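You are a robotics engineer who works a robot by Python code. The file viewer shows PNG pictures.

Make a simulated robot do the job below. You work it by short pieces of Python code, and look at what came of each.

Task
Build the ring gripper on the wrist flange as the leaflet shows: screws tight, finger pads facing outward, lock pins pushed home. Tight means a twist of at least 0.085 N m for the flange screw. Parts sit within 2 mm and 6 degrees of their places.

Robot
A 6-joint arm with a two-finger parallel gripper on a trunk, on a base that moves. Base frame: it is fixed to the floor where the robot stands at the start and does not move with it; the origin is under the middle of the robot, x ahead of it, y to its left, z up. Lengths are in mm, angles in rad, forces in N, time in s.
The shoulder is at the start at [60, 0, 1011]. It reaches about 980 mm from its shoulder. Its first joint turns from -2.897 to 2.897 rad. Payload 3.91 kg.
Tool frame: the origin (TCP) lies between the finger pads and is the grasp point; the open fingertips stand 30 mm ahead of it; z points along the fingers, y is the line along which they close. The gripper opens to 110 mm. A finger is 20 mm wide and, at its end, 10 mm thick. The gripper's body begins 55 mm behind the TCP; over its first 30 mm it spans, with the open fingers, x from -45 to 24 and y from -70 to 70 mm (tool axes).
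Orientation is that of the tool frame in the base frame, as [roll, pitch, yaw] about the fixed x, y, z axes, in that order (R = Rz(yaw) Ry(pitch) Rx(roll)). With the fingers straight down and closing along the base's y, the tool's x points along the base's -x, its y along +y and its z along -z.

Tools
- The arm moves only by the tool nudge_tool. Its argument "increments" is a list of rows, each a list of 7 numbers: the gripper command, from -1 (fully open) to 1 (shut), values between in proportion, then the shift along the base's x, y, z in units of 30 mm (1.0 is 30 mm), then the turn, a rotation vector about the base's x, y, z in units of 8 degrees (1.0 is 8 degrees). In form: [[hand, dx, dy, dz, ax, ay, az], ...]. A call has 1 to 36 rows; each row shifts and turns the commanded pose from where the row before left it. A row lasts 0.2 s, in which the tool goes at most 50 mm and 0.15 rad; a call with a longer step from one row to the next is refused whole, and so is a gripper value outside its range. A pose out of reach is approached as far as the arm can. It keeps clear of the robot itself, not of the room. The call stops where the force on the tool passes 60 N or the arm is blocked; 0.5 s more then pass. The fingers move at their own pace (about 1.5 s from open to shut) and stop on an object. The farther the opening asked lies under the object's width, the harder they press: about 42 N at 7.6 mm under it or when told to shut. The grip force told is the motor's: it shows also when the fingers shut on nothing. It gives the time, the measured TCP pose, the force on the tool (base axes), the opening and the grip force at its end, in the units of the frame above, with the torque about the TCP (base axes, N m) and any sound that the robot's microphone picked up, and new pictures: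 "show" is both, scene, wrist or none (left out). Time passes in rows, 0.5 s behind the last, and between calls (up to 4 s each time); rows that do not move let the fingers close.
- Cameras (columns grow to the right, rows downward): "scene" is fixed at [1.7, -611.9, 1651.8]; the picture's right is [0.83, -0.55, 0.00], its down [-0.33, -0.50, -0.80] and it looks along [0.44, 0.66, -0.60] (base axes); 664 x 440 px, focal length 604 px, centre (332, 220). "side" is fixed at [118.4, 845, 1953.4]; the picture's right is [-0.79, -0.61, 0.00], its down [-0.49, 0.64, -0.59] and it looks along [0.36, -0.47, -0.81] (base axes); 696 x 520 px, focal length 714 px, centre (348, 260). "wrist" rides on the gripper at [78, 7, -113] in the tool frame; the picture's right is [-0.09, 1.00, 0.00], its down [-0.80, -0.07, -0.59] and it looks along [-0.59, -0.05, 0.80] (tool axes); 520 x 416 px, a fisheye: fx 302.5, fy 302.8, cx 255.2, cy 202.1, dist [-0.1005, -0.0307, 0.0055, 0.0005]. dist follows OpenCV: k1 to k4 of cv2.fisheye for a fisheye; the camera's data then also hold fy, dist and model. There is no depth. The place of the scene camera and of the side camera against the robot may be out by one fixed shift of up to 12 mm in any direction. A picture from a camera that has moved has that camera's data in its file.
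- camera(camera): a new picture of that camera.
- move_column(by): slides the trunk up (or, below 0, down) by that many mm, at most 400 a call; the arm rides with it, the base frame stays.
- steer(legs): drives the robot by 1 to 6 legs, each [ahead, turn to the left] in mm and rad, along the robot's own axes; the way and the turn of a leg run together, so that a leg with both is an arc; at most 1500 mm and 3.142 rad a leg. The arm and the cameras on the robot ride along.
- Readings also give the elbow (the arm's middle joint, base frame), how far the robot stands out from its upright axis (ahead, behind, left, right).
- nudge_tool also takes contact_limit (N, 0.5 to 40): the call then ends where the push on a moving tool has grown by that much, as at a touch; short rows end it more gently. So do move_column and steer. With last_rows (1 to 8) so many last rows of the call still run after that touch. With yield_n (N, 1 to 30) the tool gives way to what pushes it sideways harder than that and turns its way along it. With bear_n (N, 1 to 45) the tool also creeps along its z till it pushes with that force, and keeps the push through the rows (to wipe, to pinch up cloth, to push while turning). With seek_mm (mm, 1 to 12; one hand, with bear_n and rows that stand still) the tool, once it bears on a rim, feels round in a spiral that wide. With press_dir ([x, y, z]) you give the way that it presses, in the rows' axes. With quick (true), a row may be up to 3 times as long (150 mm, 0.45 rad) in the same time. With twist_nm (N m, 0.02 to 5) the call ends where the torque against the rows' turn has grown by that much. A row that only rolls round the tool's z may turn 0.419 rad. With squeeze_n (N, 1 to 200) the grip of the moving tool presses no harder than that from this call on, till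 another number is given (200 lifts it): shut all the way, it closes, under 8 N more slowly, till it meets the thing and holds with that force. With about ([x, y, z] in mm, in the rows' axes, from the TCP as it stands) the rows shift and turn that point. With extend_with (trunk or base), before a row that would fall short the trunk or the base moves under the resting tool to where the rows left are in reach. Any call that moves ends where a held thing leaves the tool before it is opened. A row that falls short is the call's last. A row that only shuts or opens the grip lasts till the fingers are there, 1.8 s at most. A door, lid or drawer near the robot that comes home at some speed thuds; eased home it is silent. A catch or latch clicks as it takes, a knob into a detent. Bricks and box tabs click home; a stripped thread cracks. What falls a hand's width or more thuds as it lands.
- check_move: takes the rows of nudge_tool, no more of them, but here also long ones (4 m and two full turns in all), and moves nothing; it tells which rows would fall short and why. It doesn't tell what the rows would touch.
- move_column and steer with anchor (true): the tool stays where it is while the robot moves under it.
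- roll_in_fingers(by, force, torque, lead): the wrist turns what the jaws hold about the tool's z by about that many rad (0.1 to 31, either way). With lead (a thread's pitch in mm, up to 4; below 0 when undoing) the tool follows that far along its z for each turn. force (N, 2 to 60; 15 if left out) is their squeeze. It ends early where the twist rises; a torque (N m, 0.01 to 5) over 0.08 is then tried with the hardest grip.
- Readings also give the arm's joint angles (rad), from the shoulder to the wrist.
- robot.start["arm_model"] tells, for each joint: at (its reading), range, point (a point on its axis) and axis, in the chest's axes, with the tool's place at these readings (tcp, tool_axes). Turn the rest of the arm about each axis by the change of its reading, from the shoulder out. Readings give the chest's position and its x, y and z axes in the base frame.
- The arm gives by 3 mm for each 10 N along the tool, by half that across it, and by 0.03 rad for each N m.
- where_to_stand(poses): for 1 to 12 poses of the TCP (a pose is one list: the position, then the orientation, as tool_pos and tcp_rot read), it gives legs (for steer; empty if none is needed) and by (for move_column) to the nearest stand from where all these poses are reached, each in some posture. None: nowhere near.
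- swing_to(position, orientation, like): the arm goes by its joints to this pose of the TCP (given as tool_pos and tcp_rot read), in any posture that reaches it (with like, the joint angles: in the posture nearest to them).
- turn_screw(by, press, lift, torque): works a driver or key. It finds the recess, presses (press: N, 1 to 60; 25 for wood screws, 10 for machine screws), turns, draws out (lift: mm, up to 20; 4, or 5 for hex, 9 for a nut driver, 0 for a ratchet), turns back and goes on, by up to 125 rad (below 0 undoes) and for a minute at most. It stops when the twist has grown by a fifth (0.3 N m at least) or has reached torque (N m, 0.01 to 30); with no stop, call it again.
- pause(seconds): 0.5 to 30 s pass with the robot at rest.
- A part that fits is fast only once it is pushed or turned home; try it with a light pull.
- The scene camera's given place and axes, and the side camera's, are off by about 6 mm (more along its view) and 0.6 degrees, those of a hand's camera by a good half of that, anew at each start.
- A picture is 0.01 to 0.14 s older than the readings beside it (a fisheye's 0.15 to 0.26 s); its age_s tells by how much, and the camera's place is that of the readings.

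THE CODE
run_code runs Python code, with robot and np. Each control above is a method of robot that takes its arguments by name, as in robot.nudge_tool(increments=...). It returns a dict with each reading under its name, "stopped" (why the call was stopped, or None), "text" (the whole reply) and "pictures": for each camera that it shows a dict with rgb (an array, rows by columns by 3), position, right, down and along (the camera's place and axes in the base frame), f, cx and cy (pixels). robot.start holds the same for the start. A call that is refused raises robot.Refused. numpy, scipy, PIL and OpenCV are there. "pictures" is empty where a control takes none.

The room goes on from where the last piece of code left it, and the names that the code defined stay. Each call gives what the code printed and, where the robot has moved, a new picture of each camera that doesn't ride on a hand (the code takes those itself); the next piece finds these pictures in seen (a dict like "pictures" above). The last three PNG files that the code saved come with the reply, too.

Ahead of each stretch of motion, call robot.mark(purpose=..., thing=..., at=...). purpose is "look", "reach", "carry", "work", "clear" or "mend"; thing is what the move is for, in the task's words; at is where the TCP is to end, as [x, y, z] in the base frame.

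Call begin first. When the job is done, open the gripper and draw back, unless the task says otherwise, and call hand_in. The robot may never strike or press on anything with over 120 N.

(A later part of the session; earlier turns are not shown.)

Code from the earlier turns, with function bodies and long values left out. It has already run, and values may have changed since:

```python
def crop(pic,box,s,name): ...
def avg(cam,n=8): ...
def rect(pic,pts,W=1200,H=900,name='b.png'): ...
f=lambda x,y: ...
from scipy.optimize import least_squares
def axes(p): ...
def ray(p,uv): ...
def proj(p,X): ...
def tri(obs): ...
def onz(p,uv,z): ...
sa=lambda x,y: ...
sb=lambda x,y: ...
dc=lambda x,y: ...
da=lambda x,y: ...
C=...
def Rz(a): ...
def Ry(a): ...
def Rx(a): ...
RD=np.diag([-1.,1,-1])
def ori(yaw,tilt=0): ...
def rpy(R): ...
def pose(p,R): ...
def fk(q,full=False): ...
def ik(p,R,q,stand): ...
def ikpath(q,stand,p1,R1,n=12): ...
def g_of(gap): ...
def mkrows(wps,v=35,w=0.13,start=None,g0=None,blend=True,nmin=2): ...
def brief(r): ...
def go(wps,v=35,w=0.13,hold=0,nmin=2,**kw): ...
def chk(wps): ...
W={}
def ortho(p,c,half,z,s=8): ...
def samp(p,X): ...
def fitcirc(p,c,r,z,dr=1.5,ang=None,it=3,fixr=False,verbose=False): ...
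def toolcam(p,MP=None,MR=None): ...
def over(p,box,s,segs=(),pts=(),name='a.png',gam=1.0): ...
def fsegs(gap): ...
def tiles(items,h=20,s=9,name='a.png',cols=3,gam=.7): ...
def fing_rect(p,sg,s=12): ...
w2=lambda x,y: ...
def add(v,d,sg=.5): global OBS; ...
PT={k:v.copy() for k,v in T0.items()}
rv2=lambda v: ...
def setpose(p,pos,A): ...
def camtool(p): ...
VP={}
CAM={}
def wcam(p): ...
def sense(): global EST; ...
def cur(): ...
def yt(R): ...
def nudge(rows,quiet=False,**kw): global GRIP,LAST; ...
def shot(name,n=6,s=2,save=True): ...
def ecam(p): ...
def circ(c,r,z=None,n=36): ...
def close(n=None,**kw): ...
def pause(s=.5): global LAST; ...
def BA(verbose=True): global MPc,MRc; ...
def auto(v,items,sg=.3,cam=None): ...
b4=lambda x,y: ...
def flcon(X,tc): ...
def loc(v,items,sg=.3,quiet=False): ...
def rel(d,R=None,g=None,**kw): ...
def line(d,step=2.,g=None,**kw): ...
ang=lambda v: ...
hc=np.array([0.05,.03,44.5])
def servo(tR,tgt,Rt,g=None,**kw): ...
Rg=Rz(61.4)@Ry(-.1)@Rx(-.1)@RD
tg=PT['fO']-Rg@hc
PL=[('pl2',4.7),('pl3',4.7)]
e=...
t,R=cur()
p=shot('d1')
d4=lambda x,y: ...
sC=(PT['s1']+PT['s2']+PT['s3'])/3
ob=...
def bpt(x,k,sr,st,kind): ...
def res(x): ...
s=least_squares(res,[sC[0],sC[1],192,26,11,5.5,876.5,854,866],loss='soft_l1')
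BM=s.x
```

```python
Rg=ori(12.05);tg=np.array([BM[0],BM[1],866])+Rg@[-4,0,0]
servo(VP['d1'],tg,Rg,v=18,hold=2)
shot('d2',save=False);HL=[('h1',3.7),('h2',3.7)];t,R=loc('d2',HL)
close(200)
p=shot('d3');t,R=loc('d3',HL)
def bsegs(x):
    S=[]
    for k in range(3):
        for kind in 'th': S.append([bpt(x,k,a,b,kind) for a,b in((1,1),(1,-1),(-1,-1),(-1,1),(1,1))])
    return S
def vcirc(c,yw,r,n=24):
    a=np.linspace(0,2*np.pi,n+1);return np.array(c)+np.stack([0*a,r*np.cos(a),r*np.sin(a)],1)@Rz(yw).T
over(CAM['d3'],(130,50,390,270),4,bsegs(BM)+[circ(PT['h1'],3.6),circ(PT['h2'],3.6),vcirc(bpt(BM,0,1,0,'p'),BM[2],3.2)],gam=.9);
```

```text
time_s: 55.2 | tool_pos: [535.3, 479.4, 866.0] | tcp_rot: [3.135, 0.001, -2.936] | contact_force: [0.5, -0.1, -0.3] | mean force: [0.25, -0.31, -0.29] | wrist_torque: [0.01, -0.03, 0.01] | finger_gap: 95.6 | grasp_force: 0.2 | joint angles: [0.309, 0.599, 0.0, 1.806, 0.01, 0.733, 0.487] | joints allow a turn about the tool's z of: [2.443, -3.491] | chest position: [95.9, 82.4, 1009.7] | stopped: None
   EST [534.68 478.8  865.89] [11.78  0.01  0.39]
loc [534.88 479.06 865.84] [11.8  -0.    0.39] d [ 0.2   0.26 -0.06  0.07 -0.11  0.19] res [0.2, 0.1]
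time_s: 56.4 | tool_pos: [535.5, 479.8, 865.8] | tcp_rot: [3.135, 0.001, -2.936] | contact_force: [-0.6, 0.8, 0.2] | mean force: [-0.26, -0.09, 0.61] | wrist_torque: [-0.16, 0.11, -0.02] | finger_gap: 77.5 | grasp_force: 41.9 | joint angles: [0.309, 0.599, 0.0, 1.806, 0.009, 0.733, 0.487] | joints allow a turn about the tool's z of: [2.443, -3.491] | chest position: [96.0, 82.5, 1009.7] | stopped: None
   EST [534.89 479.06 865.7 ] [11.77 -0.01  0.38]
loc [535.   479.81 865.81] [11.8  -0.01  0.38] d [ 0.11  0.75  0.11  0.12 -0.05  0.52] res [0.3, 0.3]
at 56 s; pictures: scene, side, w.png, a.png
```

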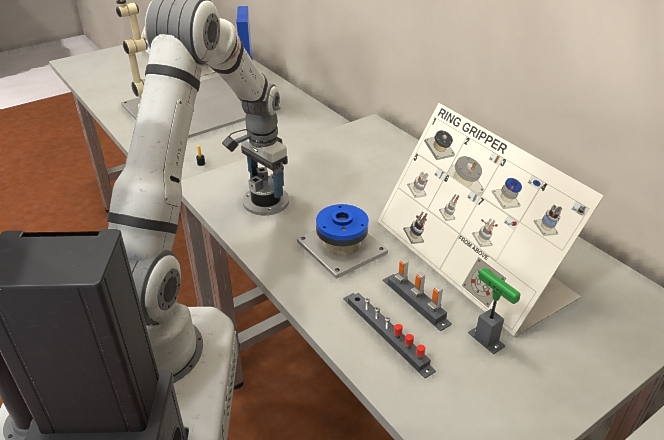

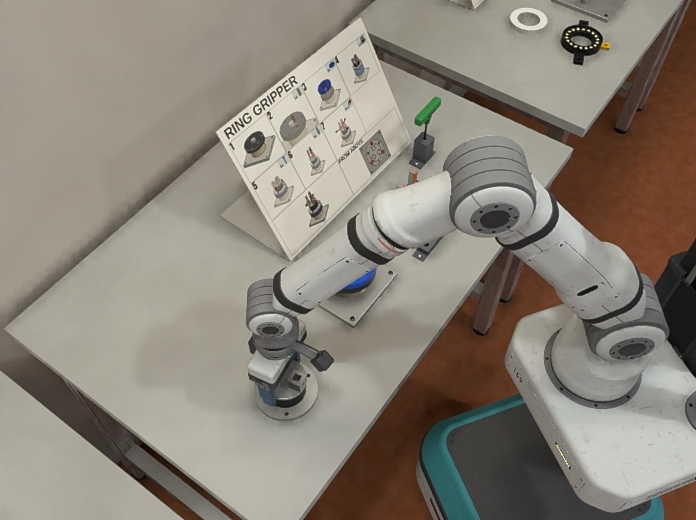

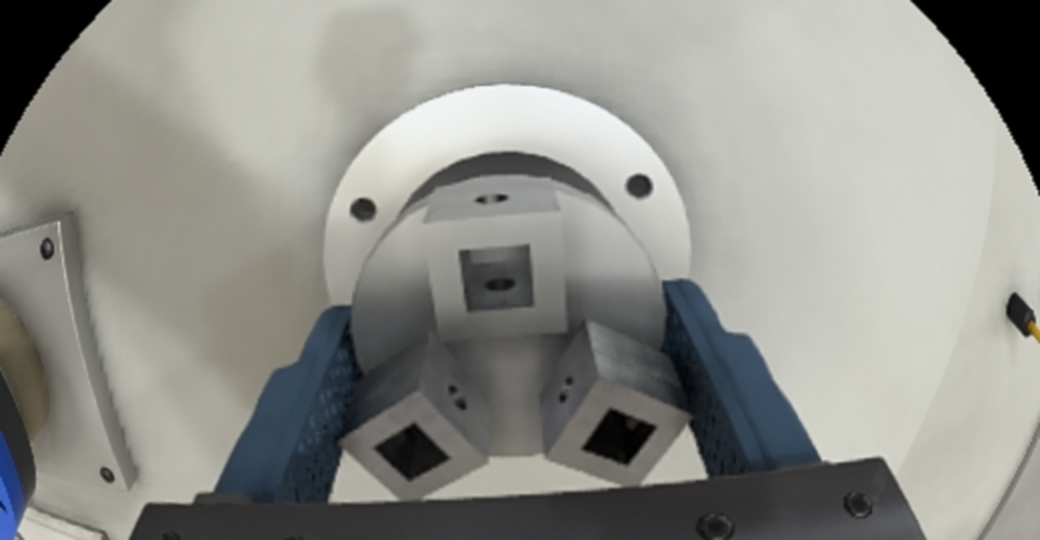

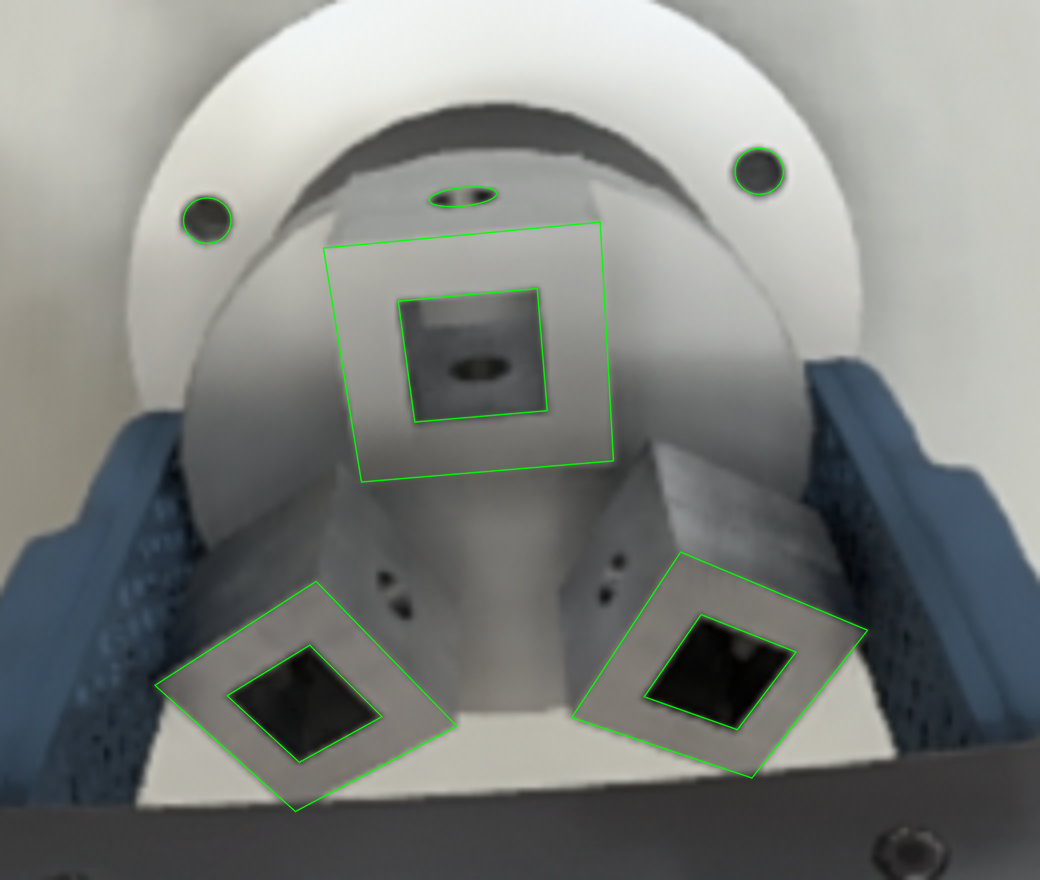

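```python
t,R=VP['d3'];hb=R.T@(np.array([BM[0],BM[1],799.8])-t);Rb=R.T@Rz(BM[2]);print(hb)
Hh={k:R.T@(PT[k]-t) for k in('h1','h2')}
fO=PT['fO'].copy();FY=np.mean([(ang(PT[k]-fO)-a+180)%360-180+a-a for k,a in(('fA',60),('fB',180),('fC',-60))]);print(fO,FY)
Rg=Rz(240+FY)@Rb.T;bt=np.array([fO[0],fO[1]-.2,877.5]);tg=bt-Rg@hb;print(tg,yt(Rg))
robot.mark(purpose='carry',thing='gripper body',at=list(tg))
t,R=cur()
go([(t+[0,0,22],None,None),([545,435,945],ori(22),None),([580,275,975],ori(55),None),(tg+[0,0,16],Rg,None)],v=28,hold=2)
p=shot('d4');t,R=loc('d4',PL)
tc=toolcam(p)
for k in Hh: print(k,fitcirc(tc,Hh[k],3.7,Hh[k][2])[0]-Hh[k])
print(bt-(t+R@hb))
over(setpose(p,CAM['d3']['position'],axes(CAM['d3'])),(130,30,390,270),4,bsegs(BM)+[circ(PT['h1'],3.6),circ(PT['h2'],3.6),vcirc(bpt(BM,0,1,0,'p'),BM[2],3.2)],gam=.9);
```

```text
[ 5.01 -0.43 66.01]
[585.55 232.92 865.08] 1.8011820139521906
[587.93 237.11 943.51] [61.56 -0.01  0.38]
time_s: 59.6 | tool_pos: [588.2, 236.4, 958.5] | tcp_rot: [3.139, 0.002, -2.066] | contact_force: [-0.7, 0.4, -5.3] | mean force: [0.08, -0.24, -6.16] | wrist_torque: [0.03, -0.02, 0.0] | finger_gap: 77.5 | grasp_force: 41.5 | joint angles: [0.792, 0.332, 0.0, 1.946, 0.003, 0.864, -0.86] | joints allow a turn about the tool's z of: [3.84, -2.094] | chest position: [96.2, 82.5, 1009.7] | stopped: None
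   EST [587.43 235.75 959.15] [61.58 -0.06  0.11]
loc [588.4  236.37 959.48] [61.6  -0.11  0.07] d [ 0.97  0.63  0.33  0.47 -1.04  0.27] res [0.2, 0.4]
h1 [0.18 0.03 0.  ]
h2 [-0.31 -0.05  0.  ]
[ -0.84   0.81 -15.96]
at 60 s; pictures: scene, side, w.png, a.png
```

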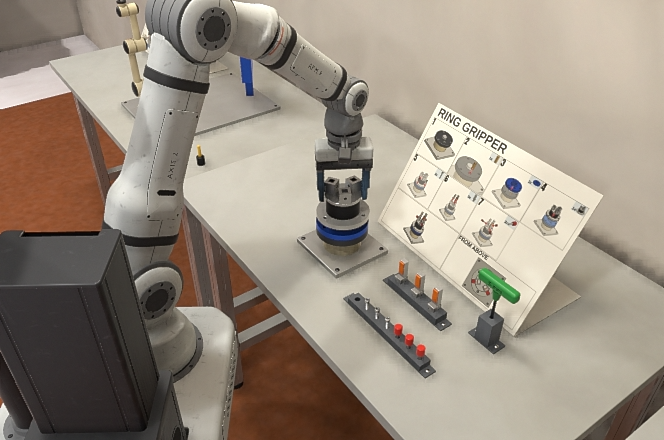

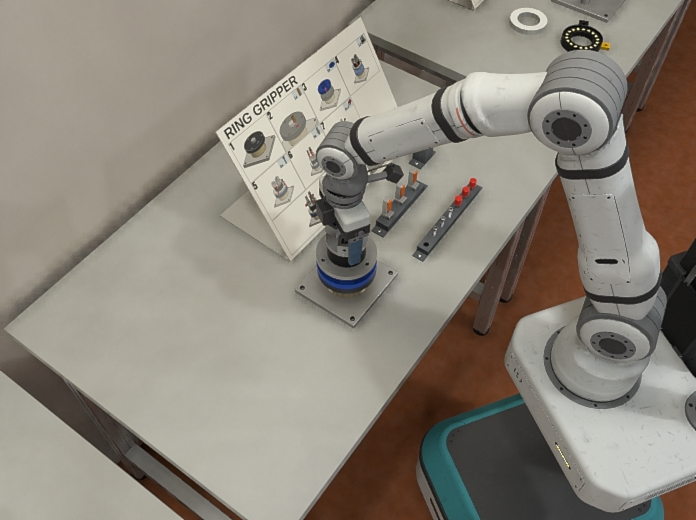

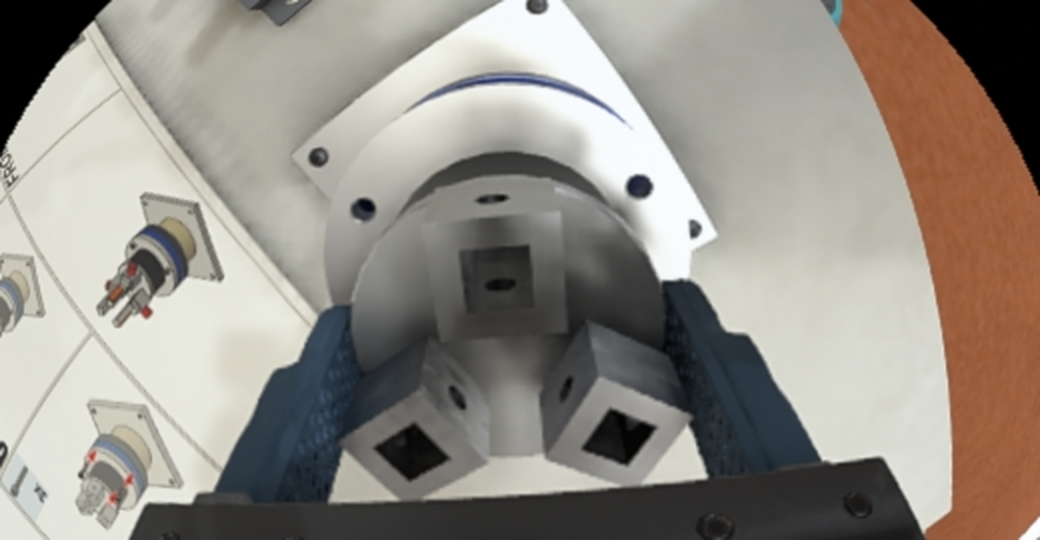

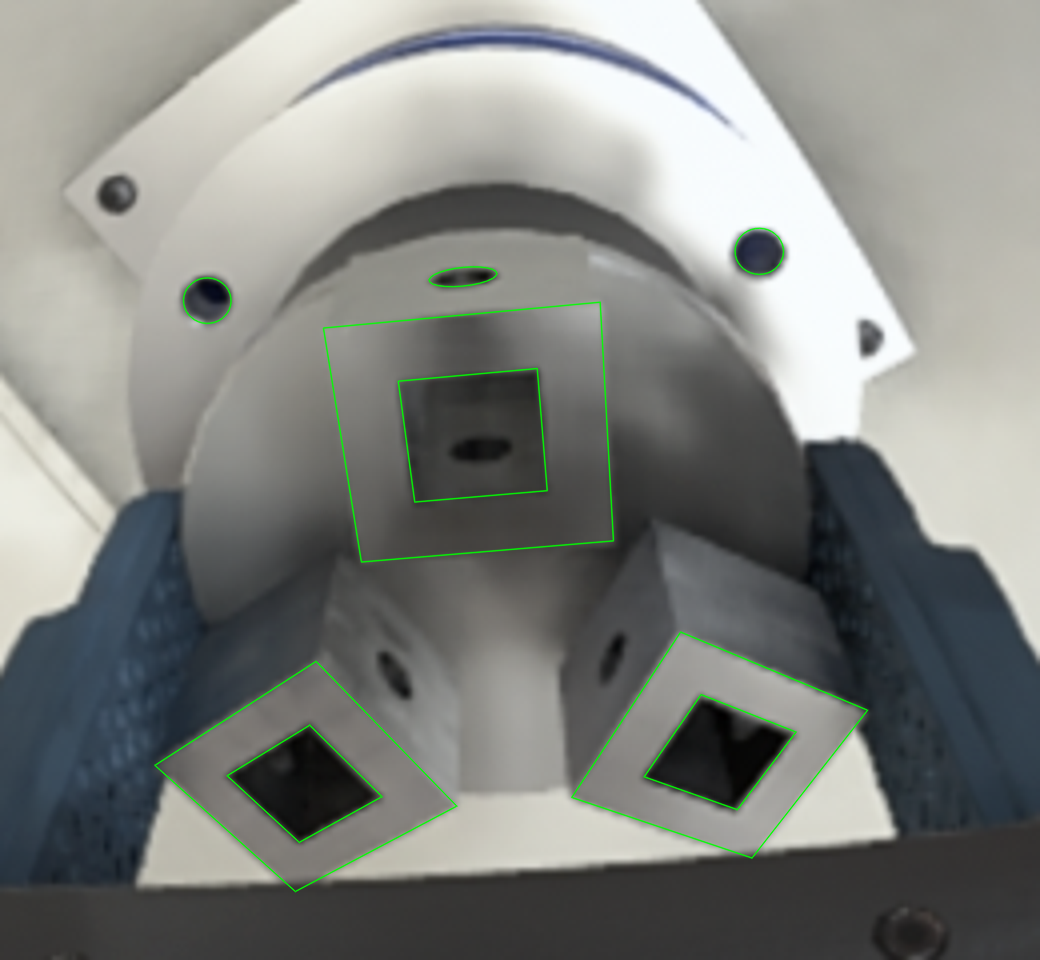

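```python
rel([-.75,.8,-3.7],v=4,hold=2)
shot('d5',save=False);t,R=loc('d5',PL);e=bt-(t+R@hb);print(e)
if np.hypot(*e[:2])<1.0:
    line([0,0,-16],1.5,first=[e[0],e[1],0],contact_limit=10,hold=2)
    p=shot('d6');t,R=loc('d6',PL);print(bt-(t+R@hb))
    crop(p,(160,70,340,125),6,'a.png')
```

```text
time_s: 60.6 | tool_pos: [586.6, 238.5, 955.2] | tcp_rot: [3.139, 0.002, -2.066] | contact_force: [0.0, 0.0, -5.8] | mean force: [-0.12, 0.21, -6.29] | wrist_torque: [-0.01, -0.02, 0.03] | finger_gap: 77.5 | grasp_force: 41.9 | joint angles: [0.787, 0.337, 0.0, 1.953, 0.005, 0.852, -0.855] | joints allow a turn about the tool's z of: [3.84, -2.094] | chest position: [96.3, 82.5, 1009.7] | stopped: None
   EST [586.22 237.94 954.88] [61.56 -0.11  0.15]
loc [586.92 238.   955.39] [61.58 -0.12  0.1 ] d [ 0.7   0.06  0.51 -0.18 -0.9   0.34] res [0.2, 0.5]
[  0.67  -0.85 -11.87]
at 61 s; pictures: scene, side
```

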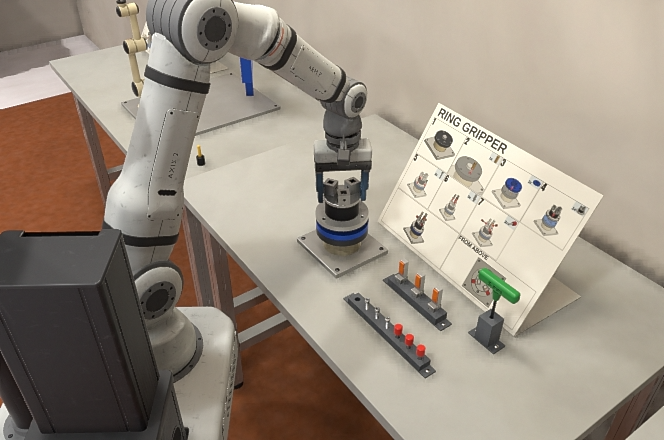

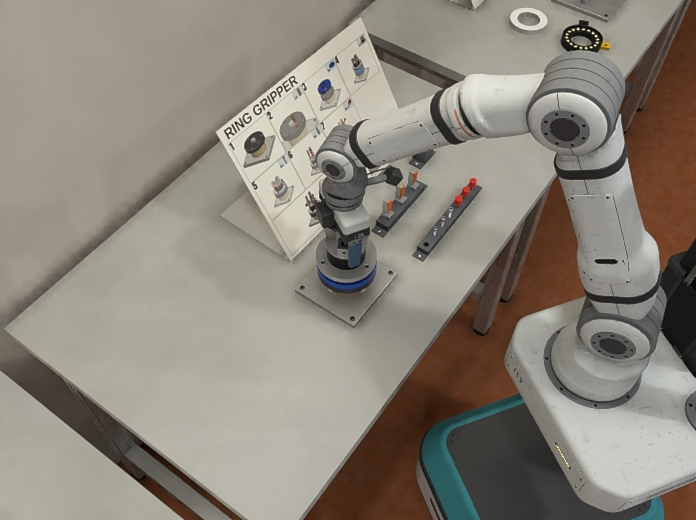

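```python
line([0,0,-16],1.5,first=[.6*e[0],.6*e[1],0],contact_limit=10,hold=2)
p=shot('d6');t,R=loc('d6',PL);print(bt-(t+R@hb))
crop(p,(160,70,340,125),6,'a.png')
```

```text
time_s: 63.6 | tool_pos: [587.5, 238.5, 943.6] | tcp_rot: [3.133, 0.003, -2.066] | contact_force: [-0.2, -0.7, -5.9] | mean force: [1.75, -1.86, 4.69] | wrist_torque: [0.07, -0.03, -0.01] | finger_gap: 77.5 | grasp_force: 41.7 | joint angles: [0.789, 0.356, 0.0, 1.96, 0.007, 0.829, -0.86] | joints allow a turn about the tool's z of: [3.84, -2.094] | chest position: [96.2, 82.4, 1009.6] | stopped in row 13: the force on the tool changed by as much as was asked; the commanded pose now lies on the row's line, as far along as the tool got | stopped: stopped in row 13: the force on the tool changed by as much as was asked; the commanded pose now lies on the row's line, as far along as the tool got
   EST [587.29 237.6  943.52] [61.59 -0.09  0.35]
loc [587.65 237.37 943.87] [61.59 -0.08  0.31] d [ 0.36 -0.23  0.36 -0.44 -0.51  0.01] res [0.1, 0.4]
[ 0.18 -0.29 -0.36]
at 64 s; pictures: scene, side, w.png, a.png
```

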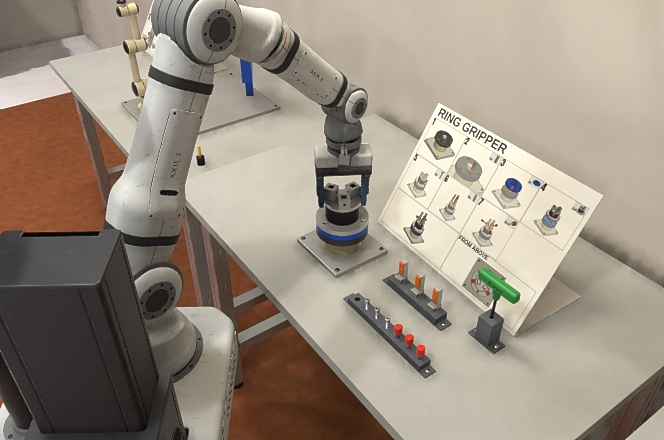

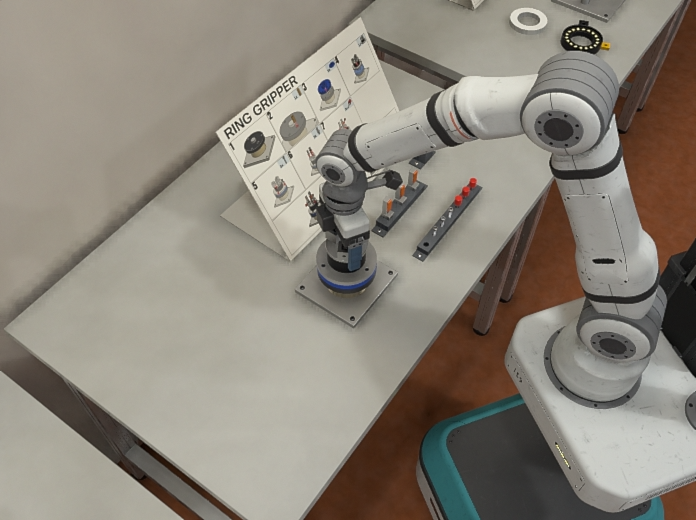

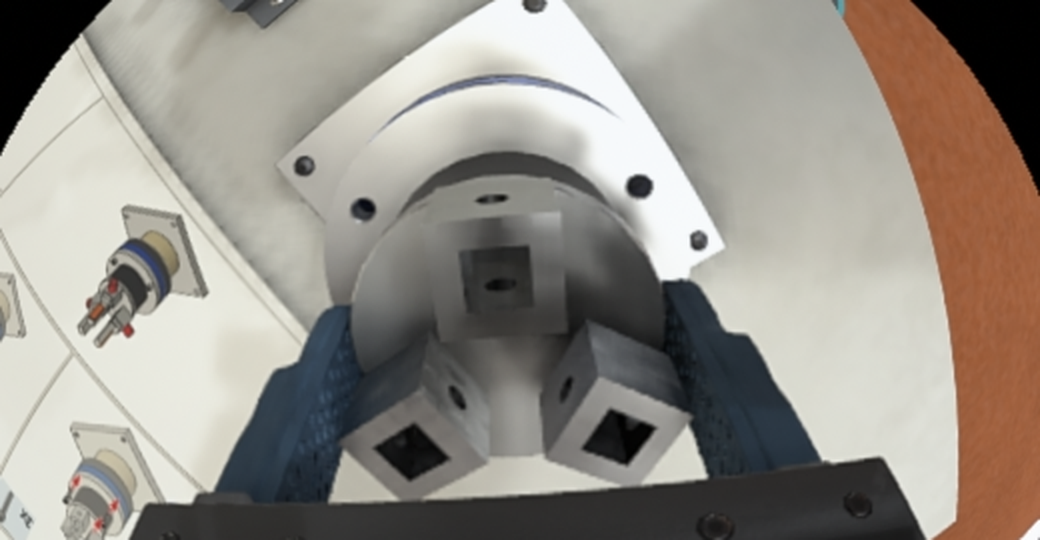

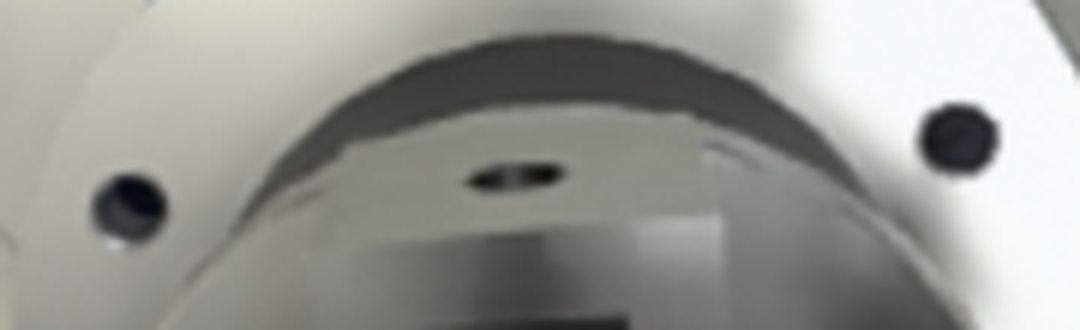

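```python
robot.mark(purpose='clear',thing='gripper body',at=[587,237,1000])
nudge([[1,0,0,-1/30,0,0,0],[g_of(90),0,0,0,0,0,0]])
p=shot('d7',save=False);t,R=loc('d7',PL+[('pl1',4.7)])
for k in('fB','fC'):
    X,rr,e=fitcirc(CAM['d7'],PT[k],3.7,887.8);print(k,(X-PT[k])[:2],rr,e)
print(PT['sc1'],PT['sc2'],PT['sc3'])
Rg=ori(92);sc=PT['sc1'];tg=sc-Rg@[-4.5,0,23]
robot.mark(purpose='reach',thing='flange screw 1',at=list(tg))
t,R=cur()
go([(t+[0,0,55],None,g_of(90)),([565,170,1003],ori(72),g_of(20)),([520,62,925],ori(89),None),(tg+[0,0,22],Rg,None)],hold=2)
p=shot('e1');cam=ecam(p)
X,rr,e=fitcirc(cam,sc,4.7,sc[2]);print(X-sc,rr,e)
over(cam,(190,60,320,210),7,[circ(X,5),circ(X,3,816)],gam=.8);
```

```text
time_s: 64.5 | tool_pos: [588.7, 237.0, 943.4] | tcp_rot: [3.133, 0.003, -2.066] | contact_force: [-0.2, -0.3, 0.1] | wrist_torque: [0.03, -0.03, 0.0] | finger_gap: 89.2 | grasp_force: 0.1 | joint angles: [0.789, 0.36, 0.0, 1.96, 0.007, 0.827, -0.86] | joints allow a turn about the tool's z of: [3.84, -2.094] | chest position: [96.0, 82.4, 1009.7] | stopped: None
   EST [588.06 237.27 942.67] [61.57 -0.05  0.39]
loc [588.21 237.45 942.98] [61.56 -0.06  0.38] d [ 0.14  0.18  0.31  0.1  -0.2  -0.29] res [0.2, 0.2, 0.1]
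fB [0.38 0.28] 3.80977639669858 0.08133160714125709
fC [-0.38  0.06] 3.6503337103805396 0.08683243443688027
[511.39  39.72 838.58] [512.48   9.47 838.59] [513.32 -20.57 838.59]
time_s: 67.4 | tool_pos: [510.6, 36.1, 883.3] | tcp_rot: [-3.141, -0.004, -1.537] | contact_force: [1.5, -0.1, 0.1] | mean force: [-0.34, -0.22, -0.22] | wrist_torque: [0.03, 0.01, 0.01] | finger_gap: 20.2 | grasp_force: 0.0 | joint angles: [1.258, 0.321, 0.0, 2.244, -0.007, 0.576, -1.847] | joints allow a turn about the tool's z of: [4.887, -1.047] | chest position: [96.0, 82.2, 1009.7] | stopped: None
   EST [510.56  35.32 883.82] [91.9   0.24 -0.  ]
[ 0.02 -0.83  0.  ] 2.965757661538346 0.08450947255675323
at 67 s; pictures: scene, side, w.png, a.png
```

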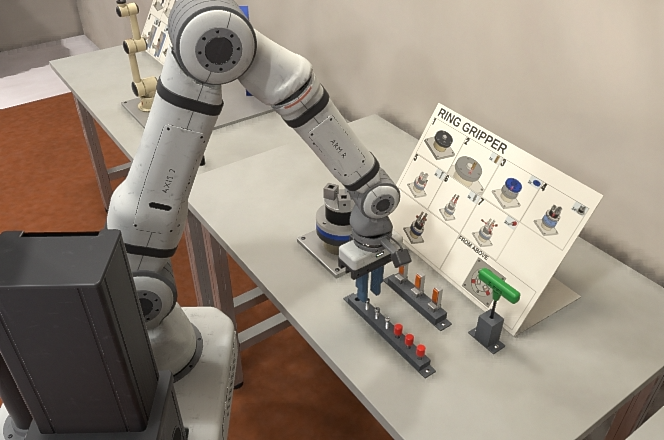

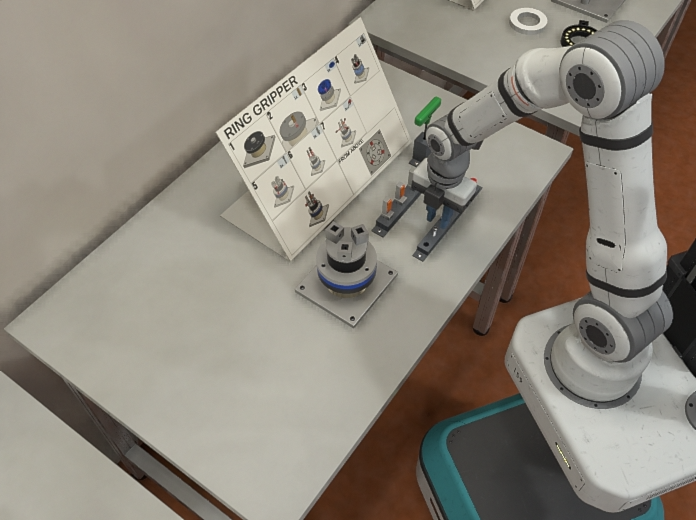

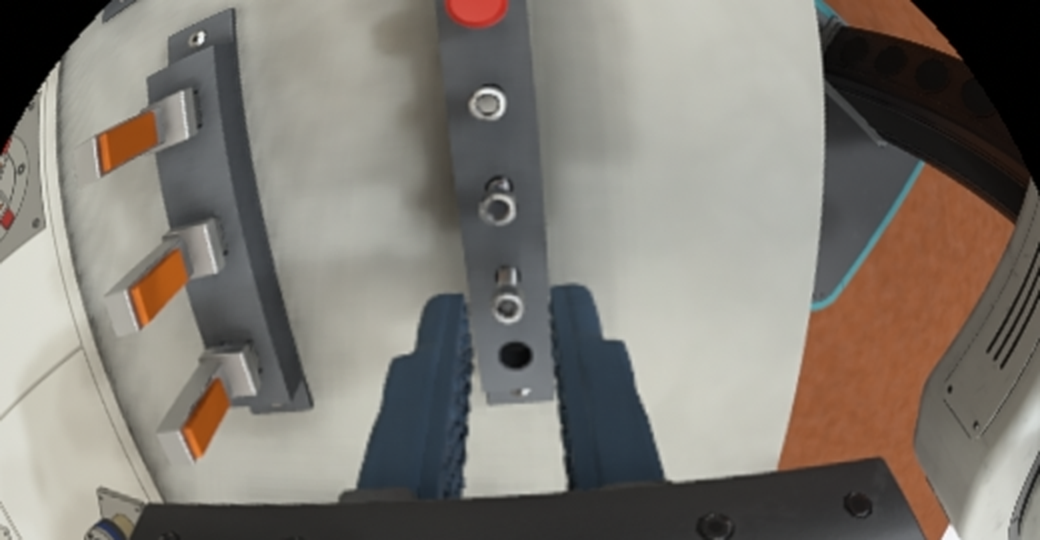

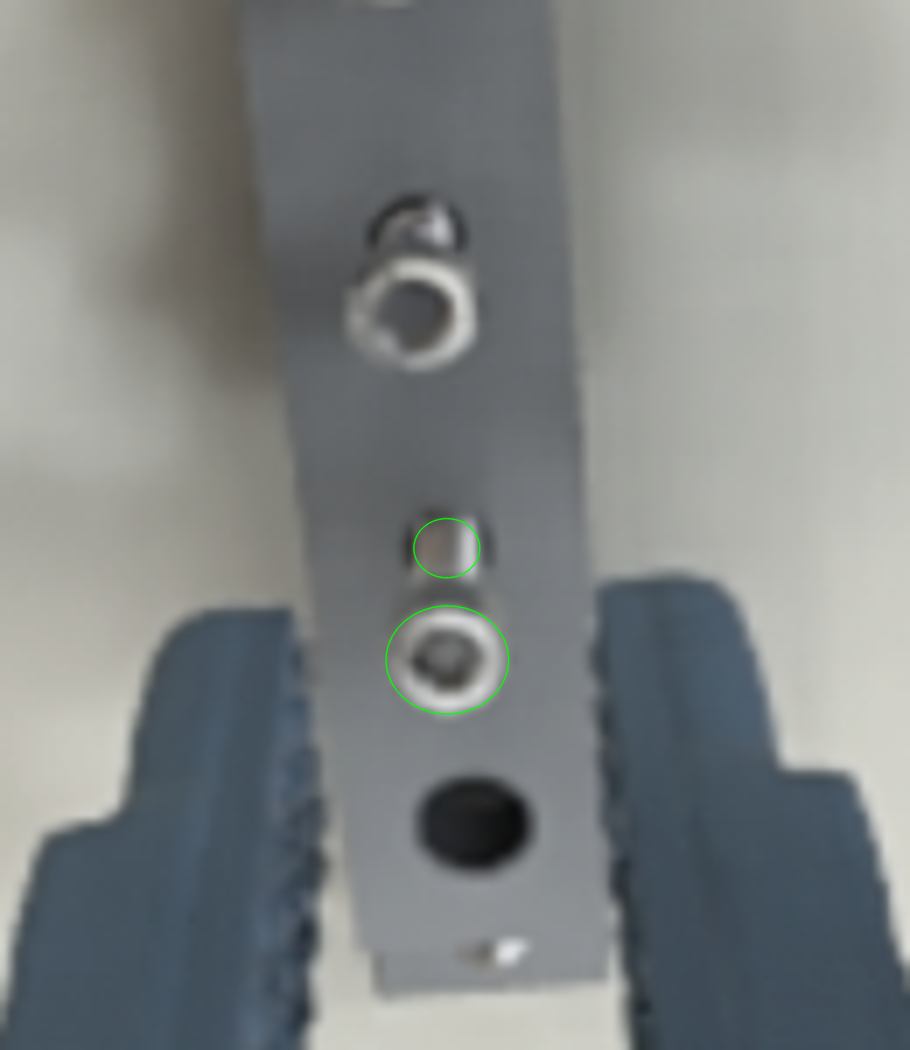

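```python
add('e1',{'sc1':proj(cam,X),'sc2':(190+413/7-.5,60+313/7-.5),'sc3':w2(487,103)},.4)
Xp,rr,e=fitcirc(cam,PT['p1'],8,PT['p1'][2]-.7,dr=2,ang=np.r_[0:185:6]);print(Xp-PT['p1'],rr,e);add('e1',{'p1':proj(cam,Xp)},.6)
BA(False)
for k in ['sc1','sc2','sc3','p1','p2','p3','f1','f2','f3','fO','pl2']: print(k,PT[k])
print(VP['e1'][0])
PT['dh']=fitcirc(CAM['e1'],PT['dowel'],5.6,815.5)[0];print(PT['dh'],PT['dowel'])
crop(W['e1'],(25,0,175,240),4.5,'b.png')
sc=PT['sc1'];tg=sc-Rg@[-4.5,0,23]
servo(VP['e1'],tg,Rg,v=10,hold=2)
p=shot('e2',save=False);t,R=loc('e2',[('sc1',3.,dict(dr=.9)),('sc2',3.,dict(dr=.9)),('sc3',3.,dict(dr=.9))]);print(R.T@(sc-t))
close(20)
p=shot('e3');tc=toolcam(p);h0=R.T@(sc-t);X,rr,e=fitcirc(tc,[h0[0],0],3,h0[2],dr=.9);print(X,rr,e)
over(tc,(210,120,300,220),9,[circ(X,5),circ(X,3,X[2]+23)],gam=.8);
```

```text
[-1.61  0.4  -0.7 ] 6.419262843278691 0.15540231073119593
cost 46.6 mount [-1.01 -0.84  5.35 -2.03  8.45 -0.12 10.25 14.76] [  75.59    5.38 -107.9 ]
sc1 [511.39  39.37 838.06]
sc2 [512.47   9.04 838.06]
sc3 [513.55 -21.3  838.05]
p1 [513.99 -50.09 843.69]
p2 [515.87 -80.7  843.69]
p3 [ 516.87 -110.44  843.63]
f1 [616.3   61.85 871.3 ]
f2 [617.05  13.29 871.29]
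f3 [619.08 -35.12 871.31]
fO [585.55 232.8  864.76]
pl2 [528.44 166.55 811.02]
[510.6   35.44 884.  ]
[510.39  69.17 815.5 ] [510.65  69.54 827.27]
time_s: 68.6 | tool_pos: [512.1, 36.3, 860.1] | tcp_rot: [-3.138, 0.004, -1.539] | contact_force: [1.3, 1.1, 0.5] | mean force: [-0.11, -0.36, -0.01] | wrist_torque: [0.0, 0.0, 0.02] | finger_gap: 20.2 | grasp_force: 0.1 | joint angles: [1.26, 0.375, 0.0, 2.253, 0.009, 0.511, -1.862] | joints allow a turn about the tool's z of: [4.887, -1.047] | chest position: [95.9, 82.3, 1009.7] | stopped: None
   EST [512.31  35.4  860.19] [91.85 -0.19 -0.25]
loc [511.68  34.29 860.44] [91.85 -0.19 -0.24] d [-0.63 -1.1   0.25 -0.04  0.1   0.05] res [0.2, 0.1, 0.5]
[-5.01  0.22 22.4 ]
time_s: 70.2 | tool_pos: [512.4, 36.2, 861.7] | tcp_rot: [-3.138, 0.004, -1.539] | contact_force: [0.8, 0.3, 0.9] | mean force: [0.18, -0.09, 0.59] | wrist_torque: [0.02, -0.01, 0.0] | finger_gap: 9.1 | grasp_force: 23.5 | joint angles: [1.26, 0.374, 0.0, 2.253, 0.01, 0.513, -1.864] | joints allow a turn about the tool's z of: [4.887, -1.047] | chest position: [95.9, 82.3, 1009.7] | stopped: None
   EST [512.22  35.75 861.09] [91.9  -0.2  -0.24]
[-4.18  0.04 22.4 ] 3.0153799309636593 0.09941625794529076
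at 70 s; pictures: scene, side, b.png, w.png, a.png
```

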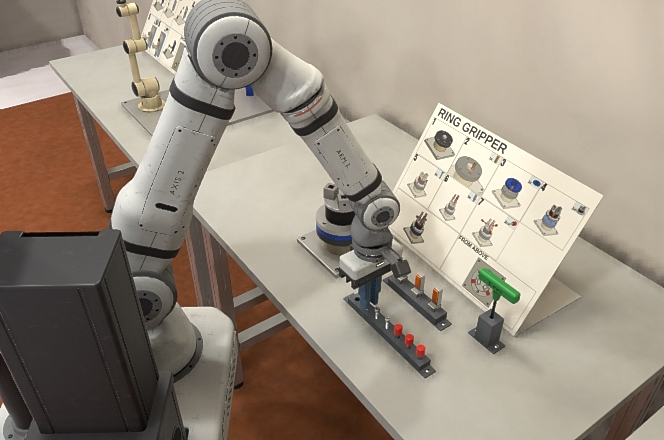

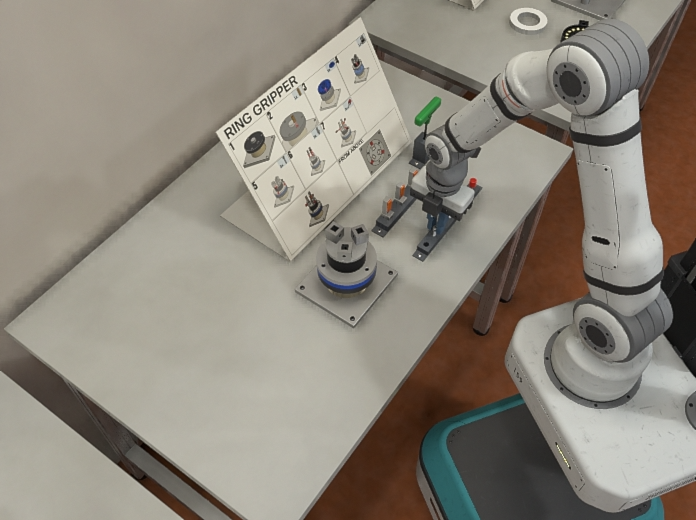

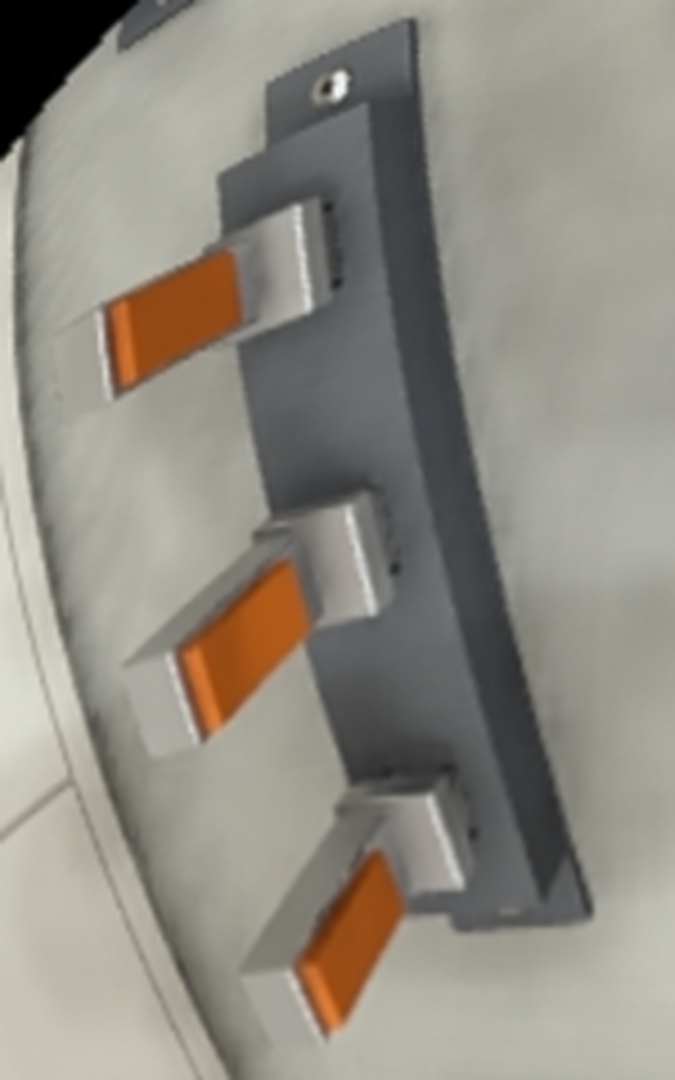

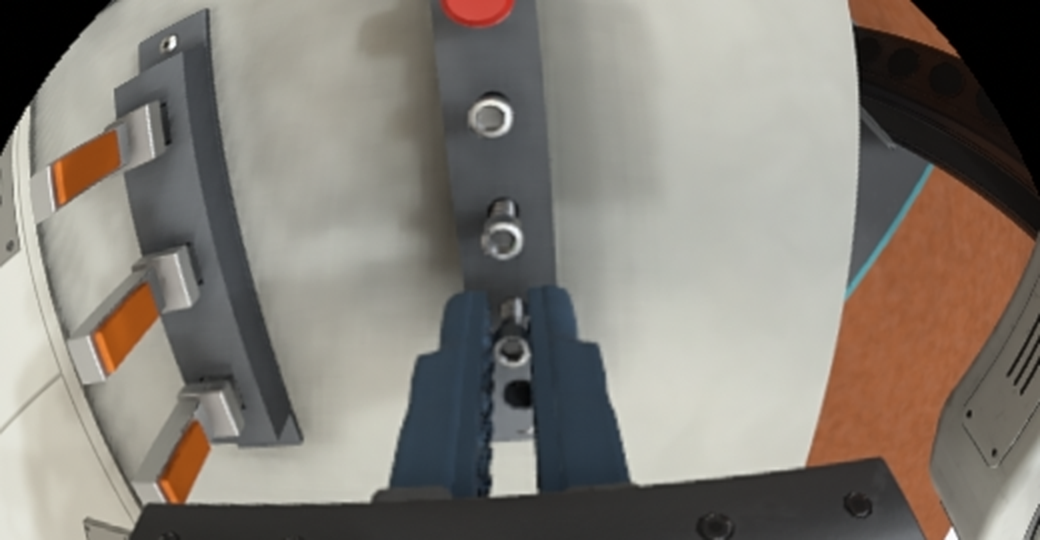

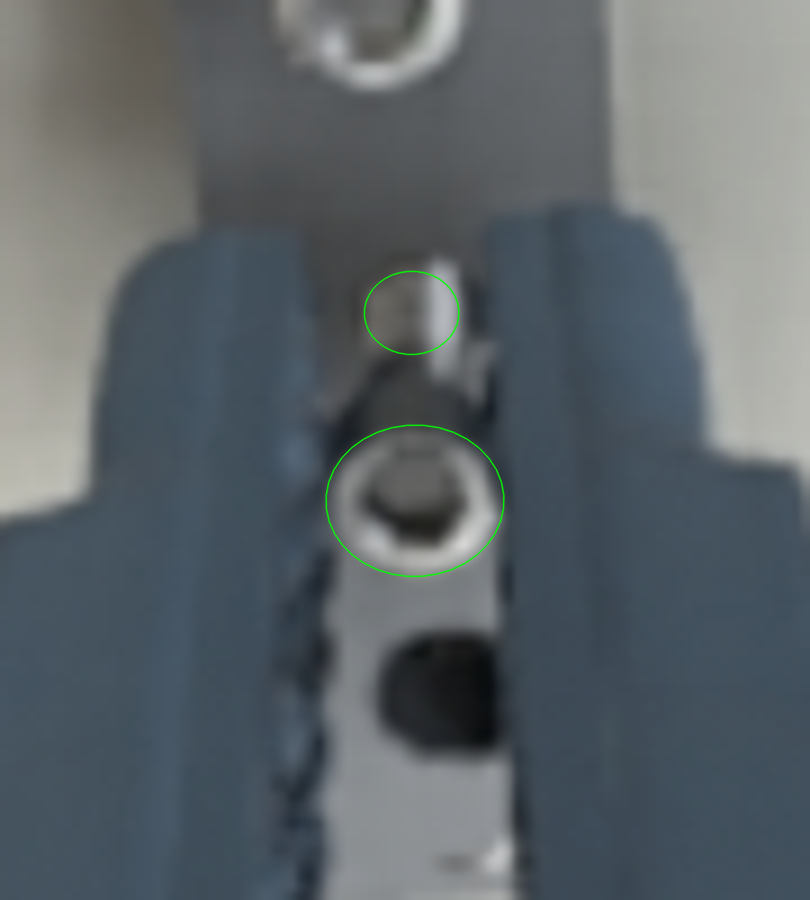

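```python
for k in 'ABC': PT['h'+k]=np.r_[PT['f'+k][:2],887.2]
auto('d7',[('hB',3.7),('hC',3.7),('pl1',4.7),('pl2',4.7),('pl3',4.7)])
hs=np.array([-4.6,0,23.]);L=36
Rg=ori(121.8);tg=PT['hC']-Rg@(hs+[0,0,L]);out=Rg[:,0]
robot.mark(purpose='carry',thing='flange screw 1',at=list(tg-[0,0,22]))
t,R=cur()
go([(t+[0,0,22],None,None),([535,70,925],ori(100),None),(tg+out*22+[0,0,18],Rg,None),(tg+out*.5+[0,0,9],Rg,None)],v=28,hold=2)
p=shot('e4');cam=ecam(p);t,R=p['est']
over(cam,(210,100,300,200),9,[circ(PT['hC'],3.7),circ(t+R@hs,5),circ(t+R@(hs+[0,0,L]),3)],gam=.8);
```

```text
d7 hB [0.4  0.61] r 3.82 e 0.08
  d7 hC [-0.19  0.3 ] r 3.67 e 0.08
  d7 pl1 [-0.05  0.15] r 4.64 e 0.15
  d7 pl2 [0.13 0.07] r 4.80 e 0.08
  d7 pl3 [-0.13  0.14] r 4.75 e 0.07
time_s: 72.9 | tool_pos: [611.7, 188.2, 954.6] | tcp_rot: [3.138, -0.001, -1.013] | contact_force: [-0.3, -0.3, -0.6] | mean force: [-0.23, -0.22, -0.17] | wrist_torque: [0.02, 0.0, 0.0] | finger_gap: 9.1 | grasp_force: 23.5 | joint angles: [0.897, 0.372, 0.0, 1.901, -0.005, 0.871, -2.012] | joints allow a turn about the tool's z of: [4.887, -0.873] | chest position: [96.0, 82.3, 1009.7] | stopped: None
   EST [611.33 187.21 954.39] [121.94   0.13   0.18]
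at 73 s; pictures: scene, side, w.png, a.png
```

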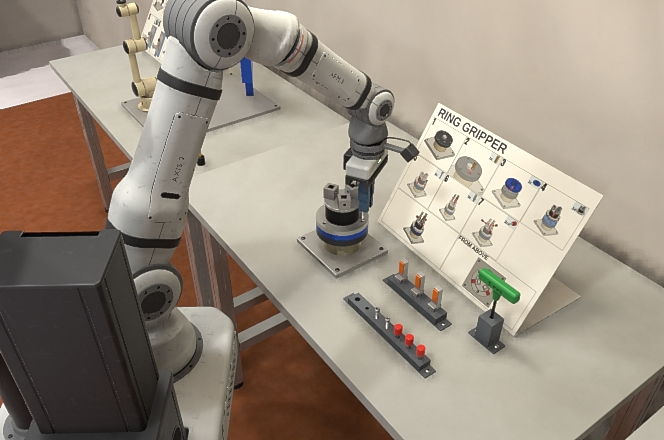

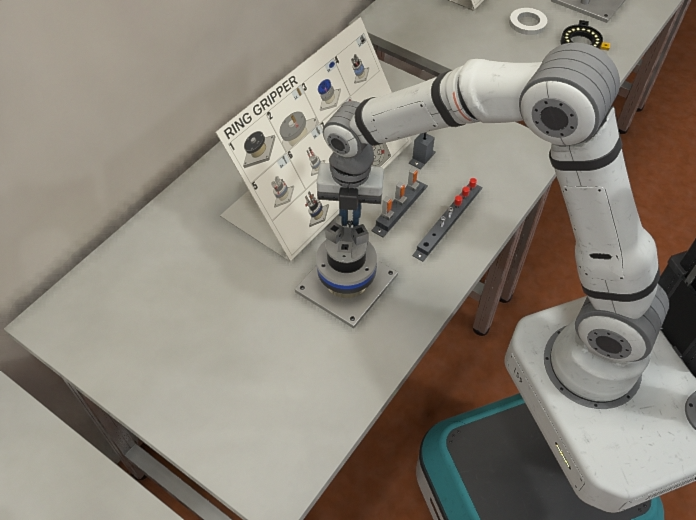

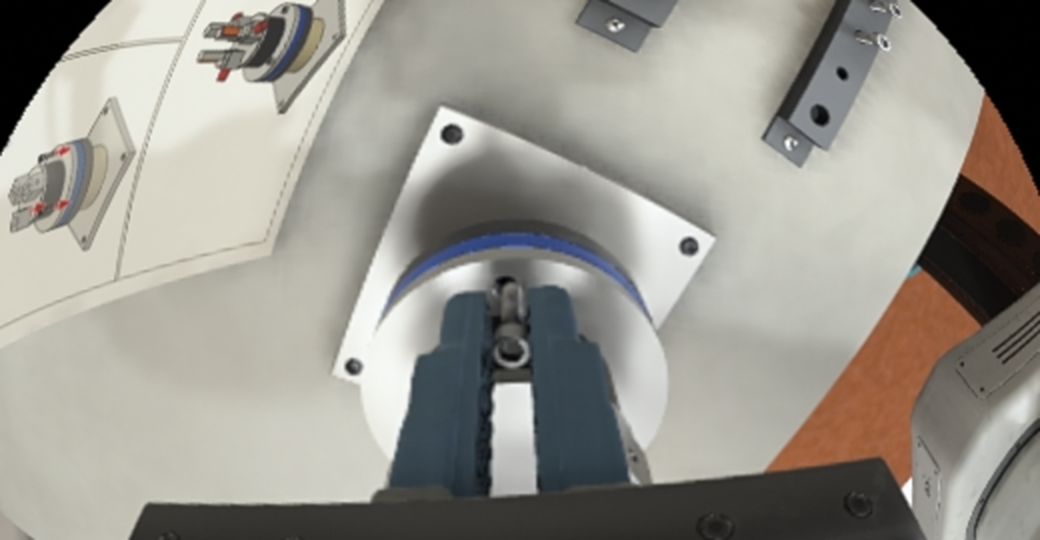

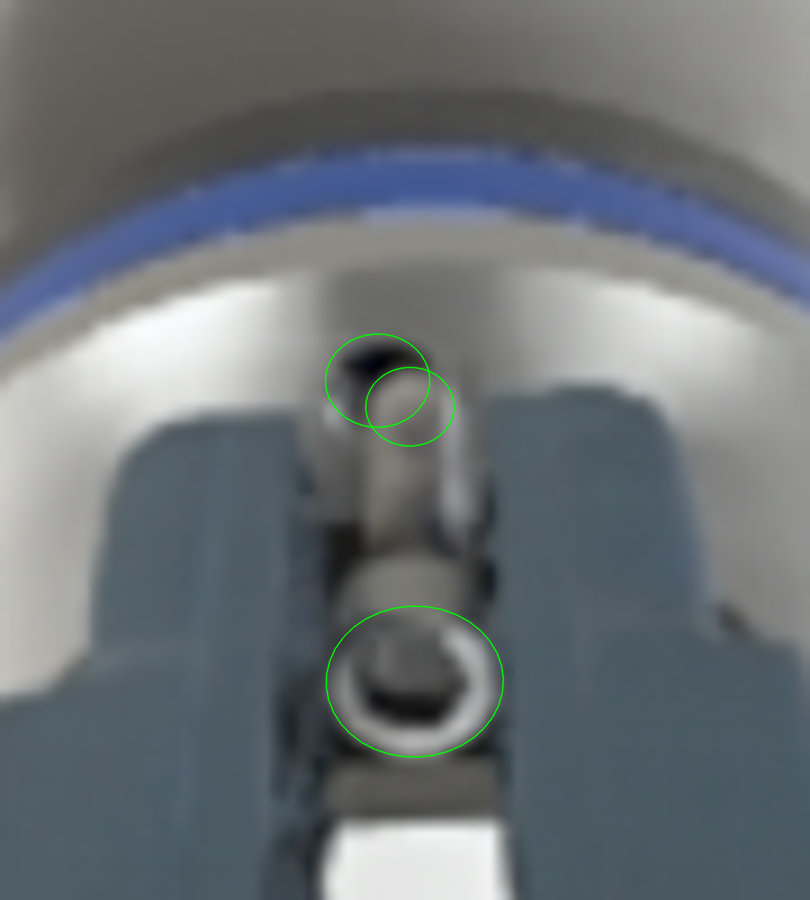

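```python
auto('e4',[('pl2',4.7),('pl3',4.7),('pl4',4.7),('dh',5.6)]);auto('e1',[('dh',5.6)])
add('e4',{'r1':w2(791,145),'r2':w2(615,26),'sc2':w2(884,43),'sc3':w2(896,11)},.7)
def hcon(X,tc): return [(X['hB'][2]-X['fO'][2]-22)/.2,(X['hC'][2]-X['fO'][2]-22)/.2]
EXTRA=[flcon,hcon]
BA(False)
for k in ['fO','hB','hC','fB','fC','dh','sc2']: print(k,PT[k])
t,R=VP['e4'];ht=hs+[0,0,L];e=PT['hC']-(t+R@ht);print(t,e)
print(fitcirc(CAM['e4'],PT['fO'],56,PT['hC'][2],ang=np.r_[-10:50:4,-170:-110:4]))
rel([.8*e[0],.8*e[1],e[2]+2.5],v=4,hold=2)
P3=[('pl2',4.7),('pl3',4.7),('pl4',4.7)]
p=shot('e5');t,R=loc('e5',P3);e=PT['hC']-(t+R@ht);print(e)
over(CAM['e5'],(210,100,300,200),9,[circ(PT['hC'],3.7),circ(t+R@hs,5),circ(t+R@(hs+[0,0,L]),3)],gam=.8);
```

```text
e4 pl2 [-0.66  0.25] r 4.66 e 0.07
  e4 pl3 [-0.83  0.25] r 4.64 e 0.07
  e4 pl4 [-0.76  0.09] r 4.75 e 0.21
  e4 dh [-0.49  0.81] r 5.62 e 0.09
  e1 dh [0. 0.] r 5.58 e 0.14
cost 49.9 mount [-0.97 -0.8   5.26 -1.85  8.11 -0.56 10.28 14.79] [  75.61    5.42 -107.99]
fO [585.47 232.79 864.86]
hB [539.5  231.92 886.86]
hC [609.74 193.84 886.86]
fB [539.14 231.28 864.64]
fC [609.85 193.54 864.5 ]
dh [510.33  69.59 815.01]
sc2 [512.37   9.13 838.19]
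[611.8  187.02 954.42] [ 0.43  3.13 -8.55]
(array([585.46, 233.66, 886.86]), np.float64(56.35348552381614), np.float64(0.1111273798071864))
time_s: 74.2 | tool_pos: [613.2, 190.3, 950.7] | tcp_rot: [3.138, -0.001, -1.015] | contact_force: [0.5, -0.5, 0.0] | mean force: [-0.42, 0.07, -0.27] | wrist_torque: [0.02, -0.03, -0.01] | finger_gap: 9.1 | grasp_force: 23.5 | joint angles: [0.892, 0.382, 0.0, 1.899, -0.003, 0.862, -2.009] | joints allow a turn about the tool's z of: [4.887, -0.873] | chest position: [96.0, 82.4, 1009.7] | stopped: None
   EST [613.41 190.03 950.03] [121.88   0.04   0.16]
loc [613.38 189.67 949.86] [121.89   0.06   0.18] d [-0.03 -0.36 -0.17 -0.49  0.03  0.14] res [0.1, 0.0, 0.1]
[-1.09  0.42 -3.99]
at 74 s; pictures: scene, side, w.png, a.png
```

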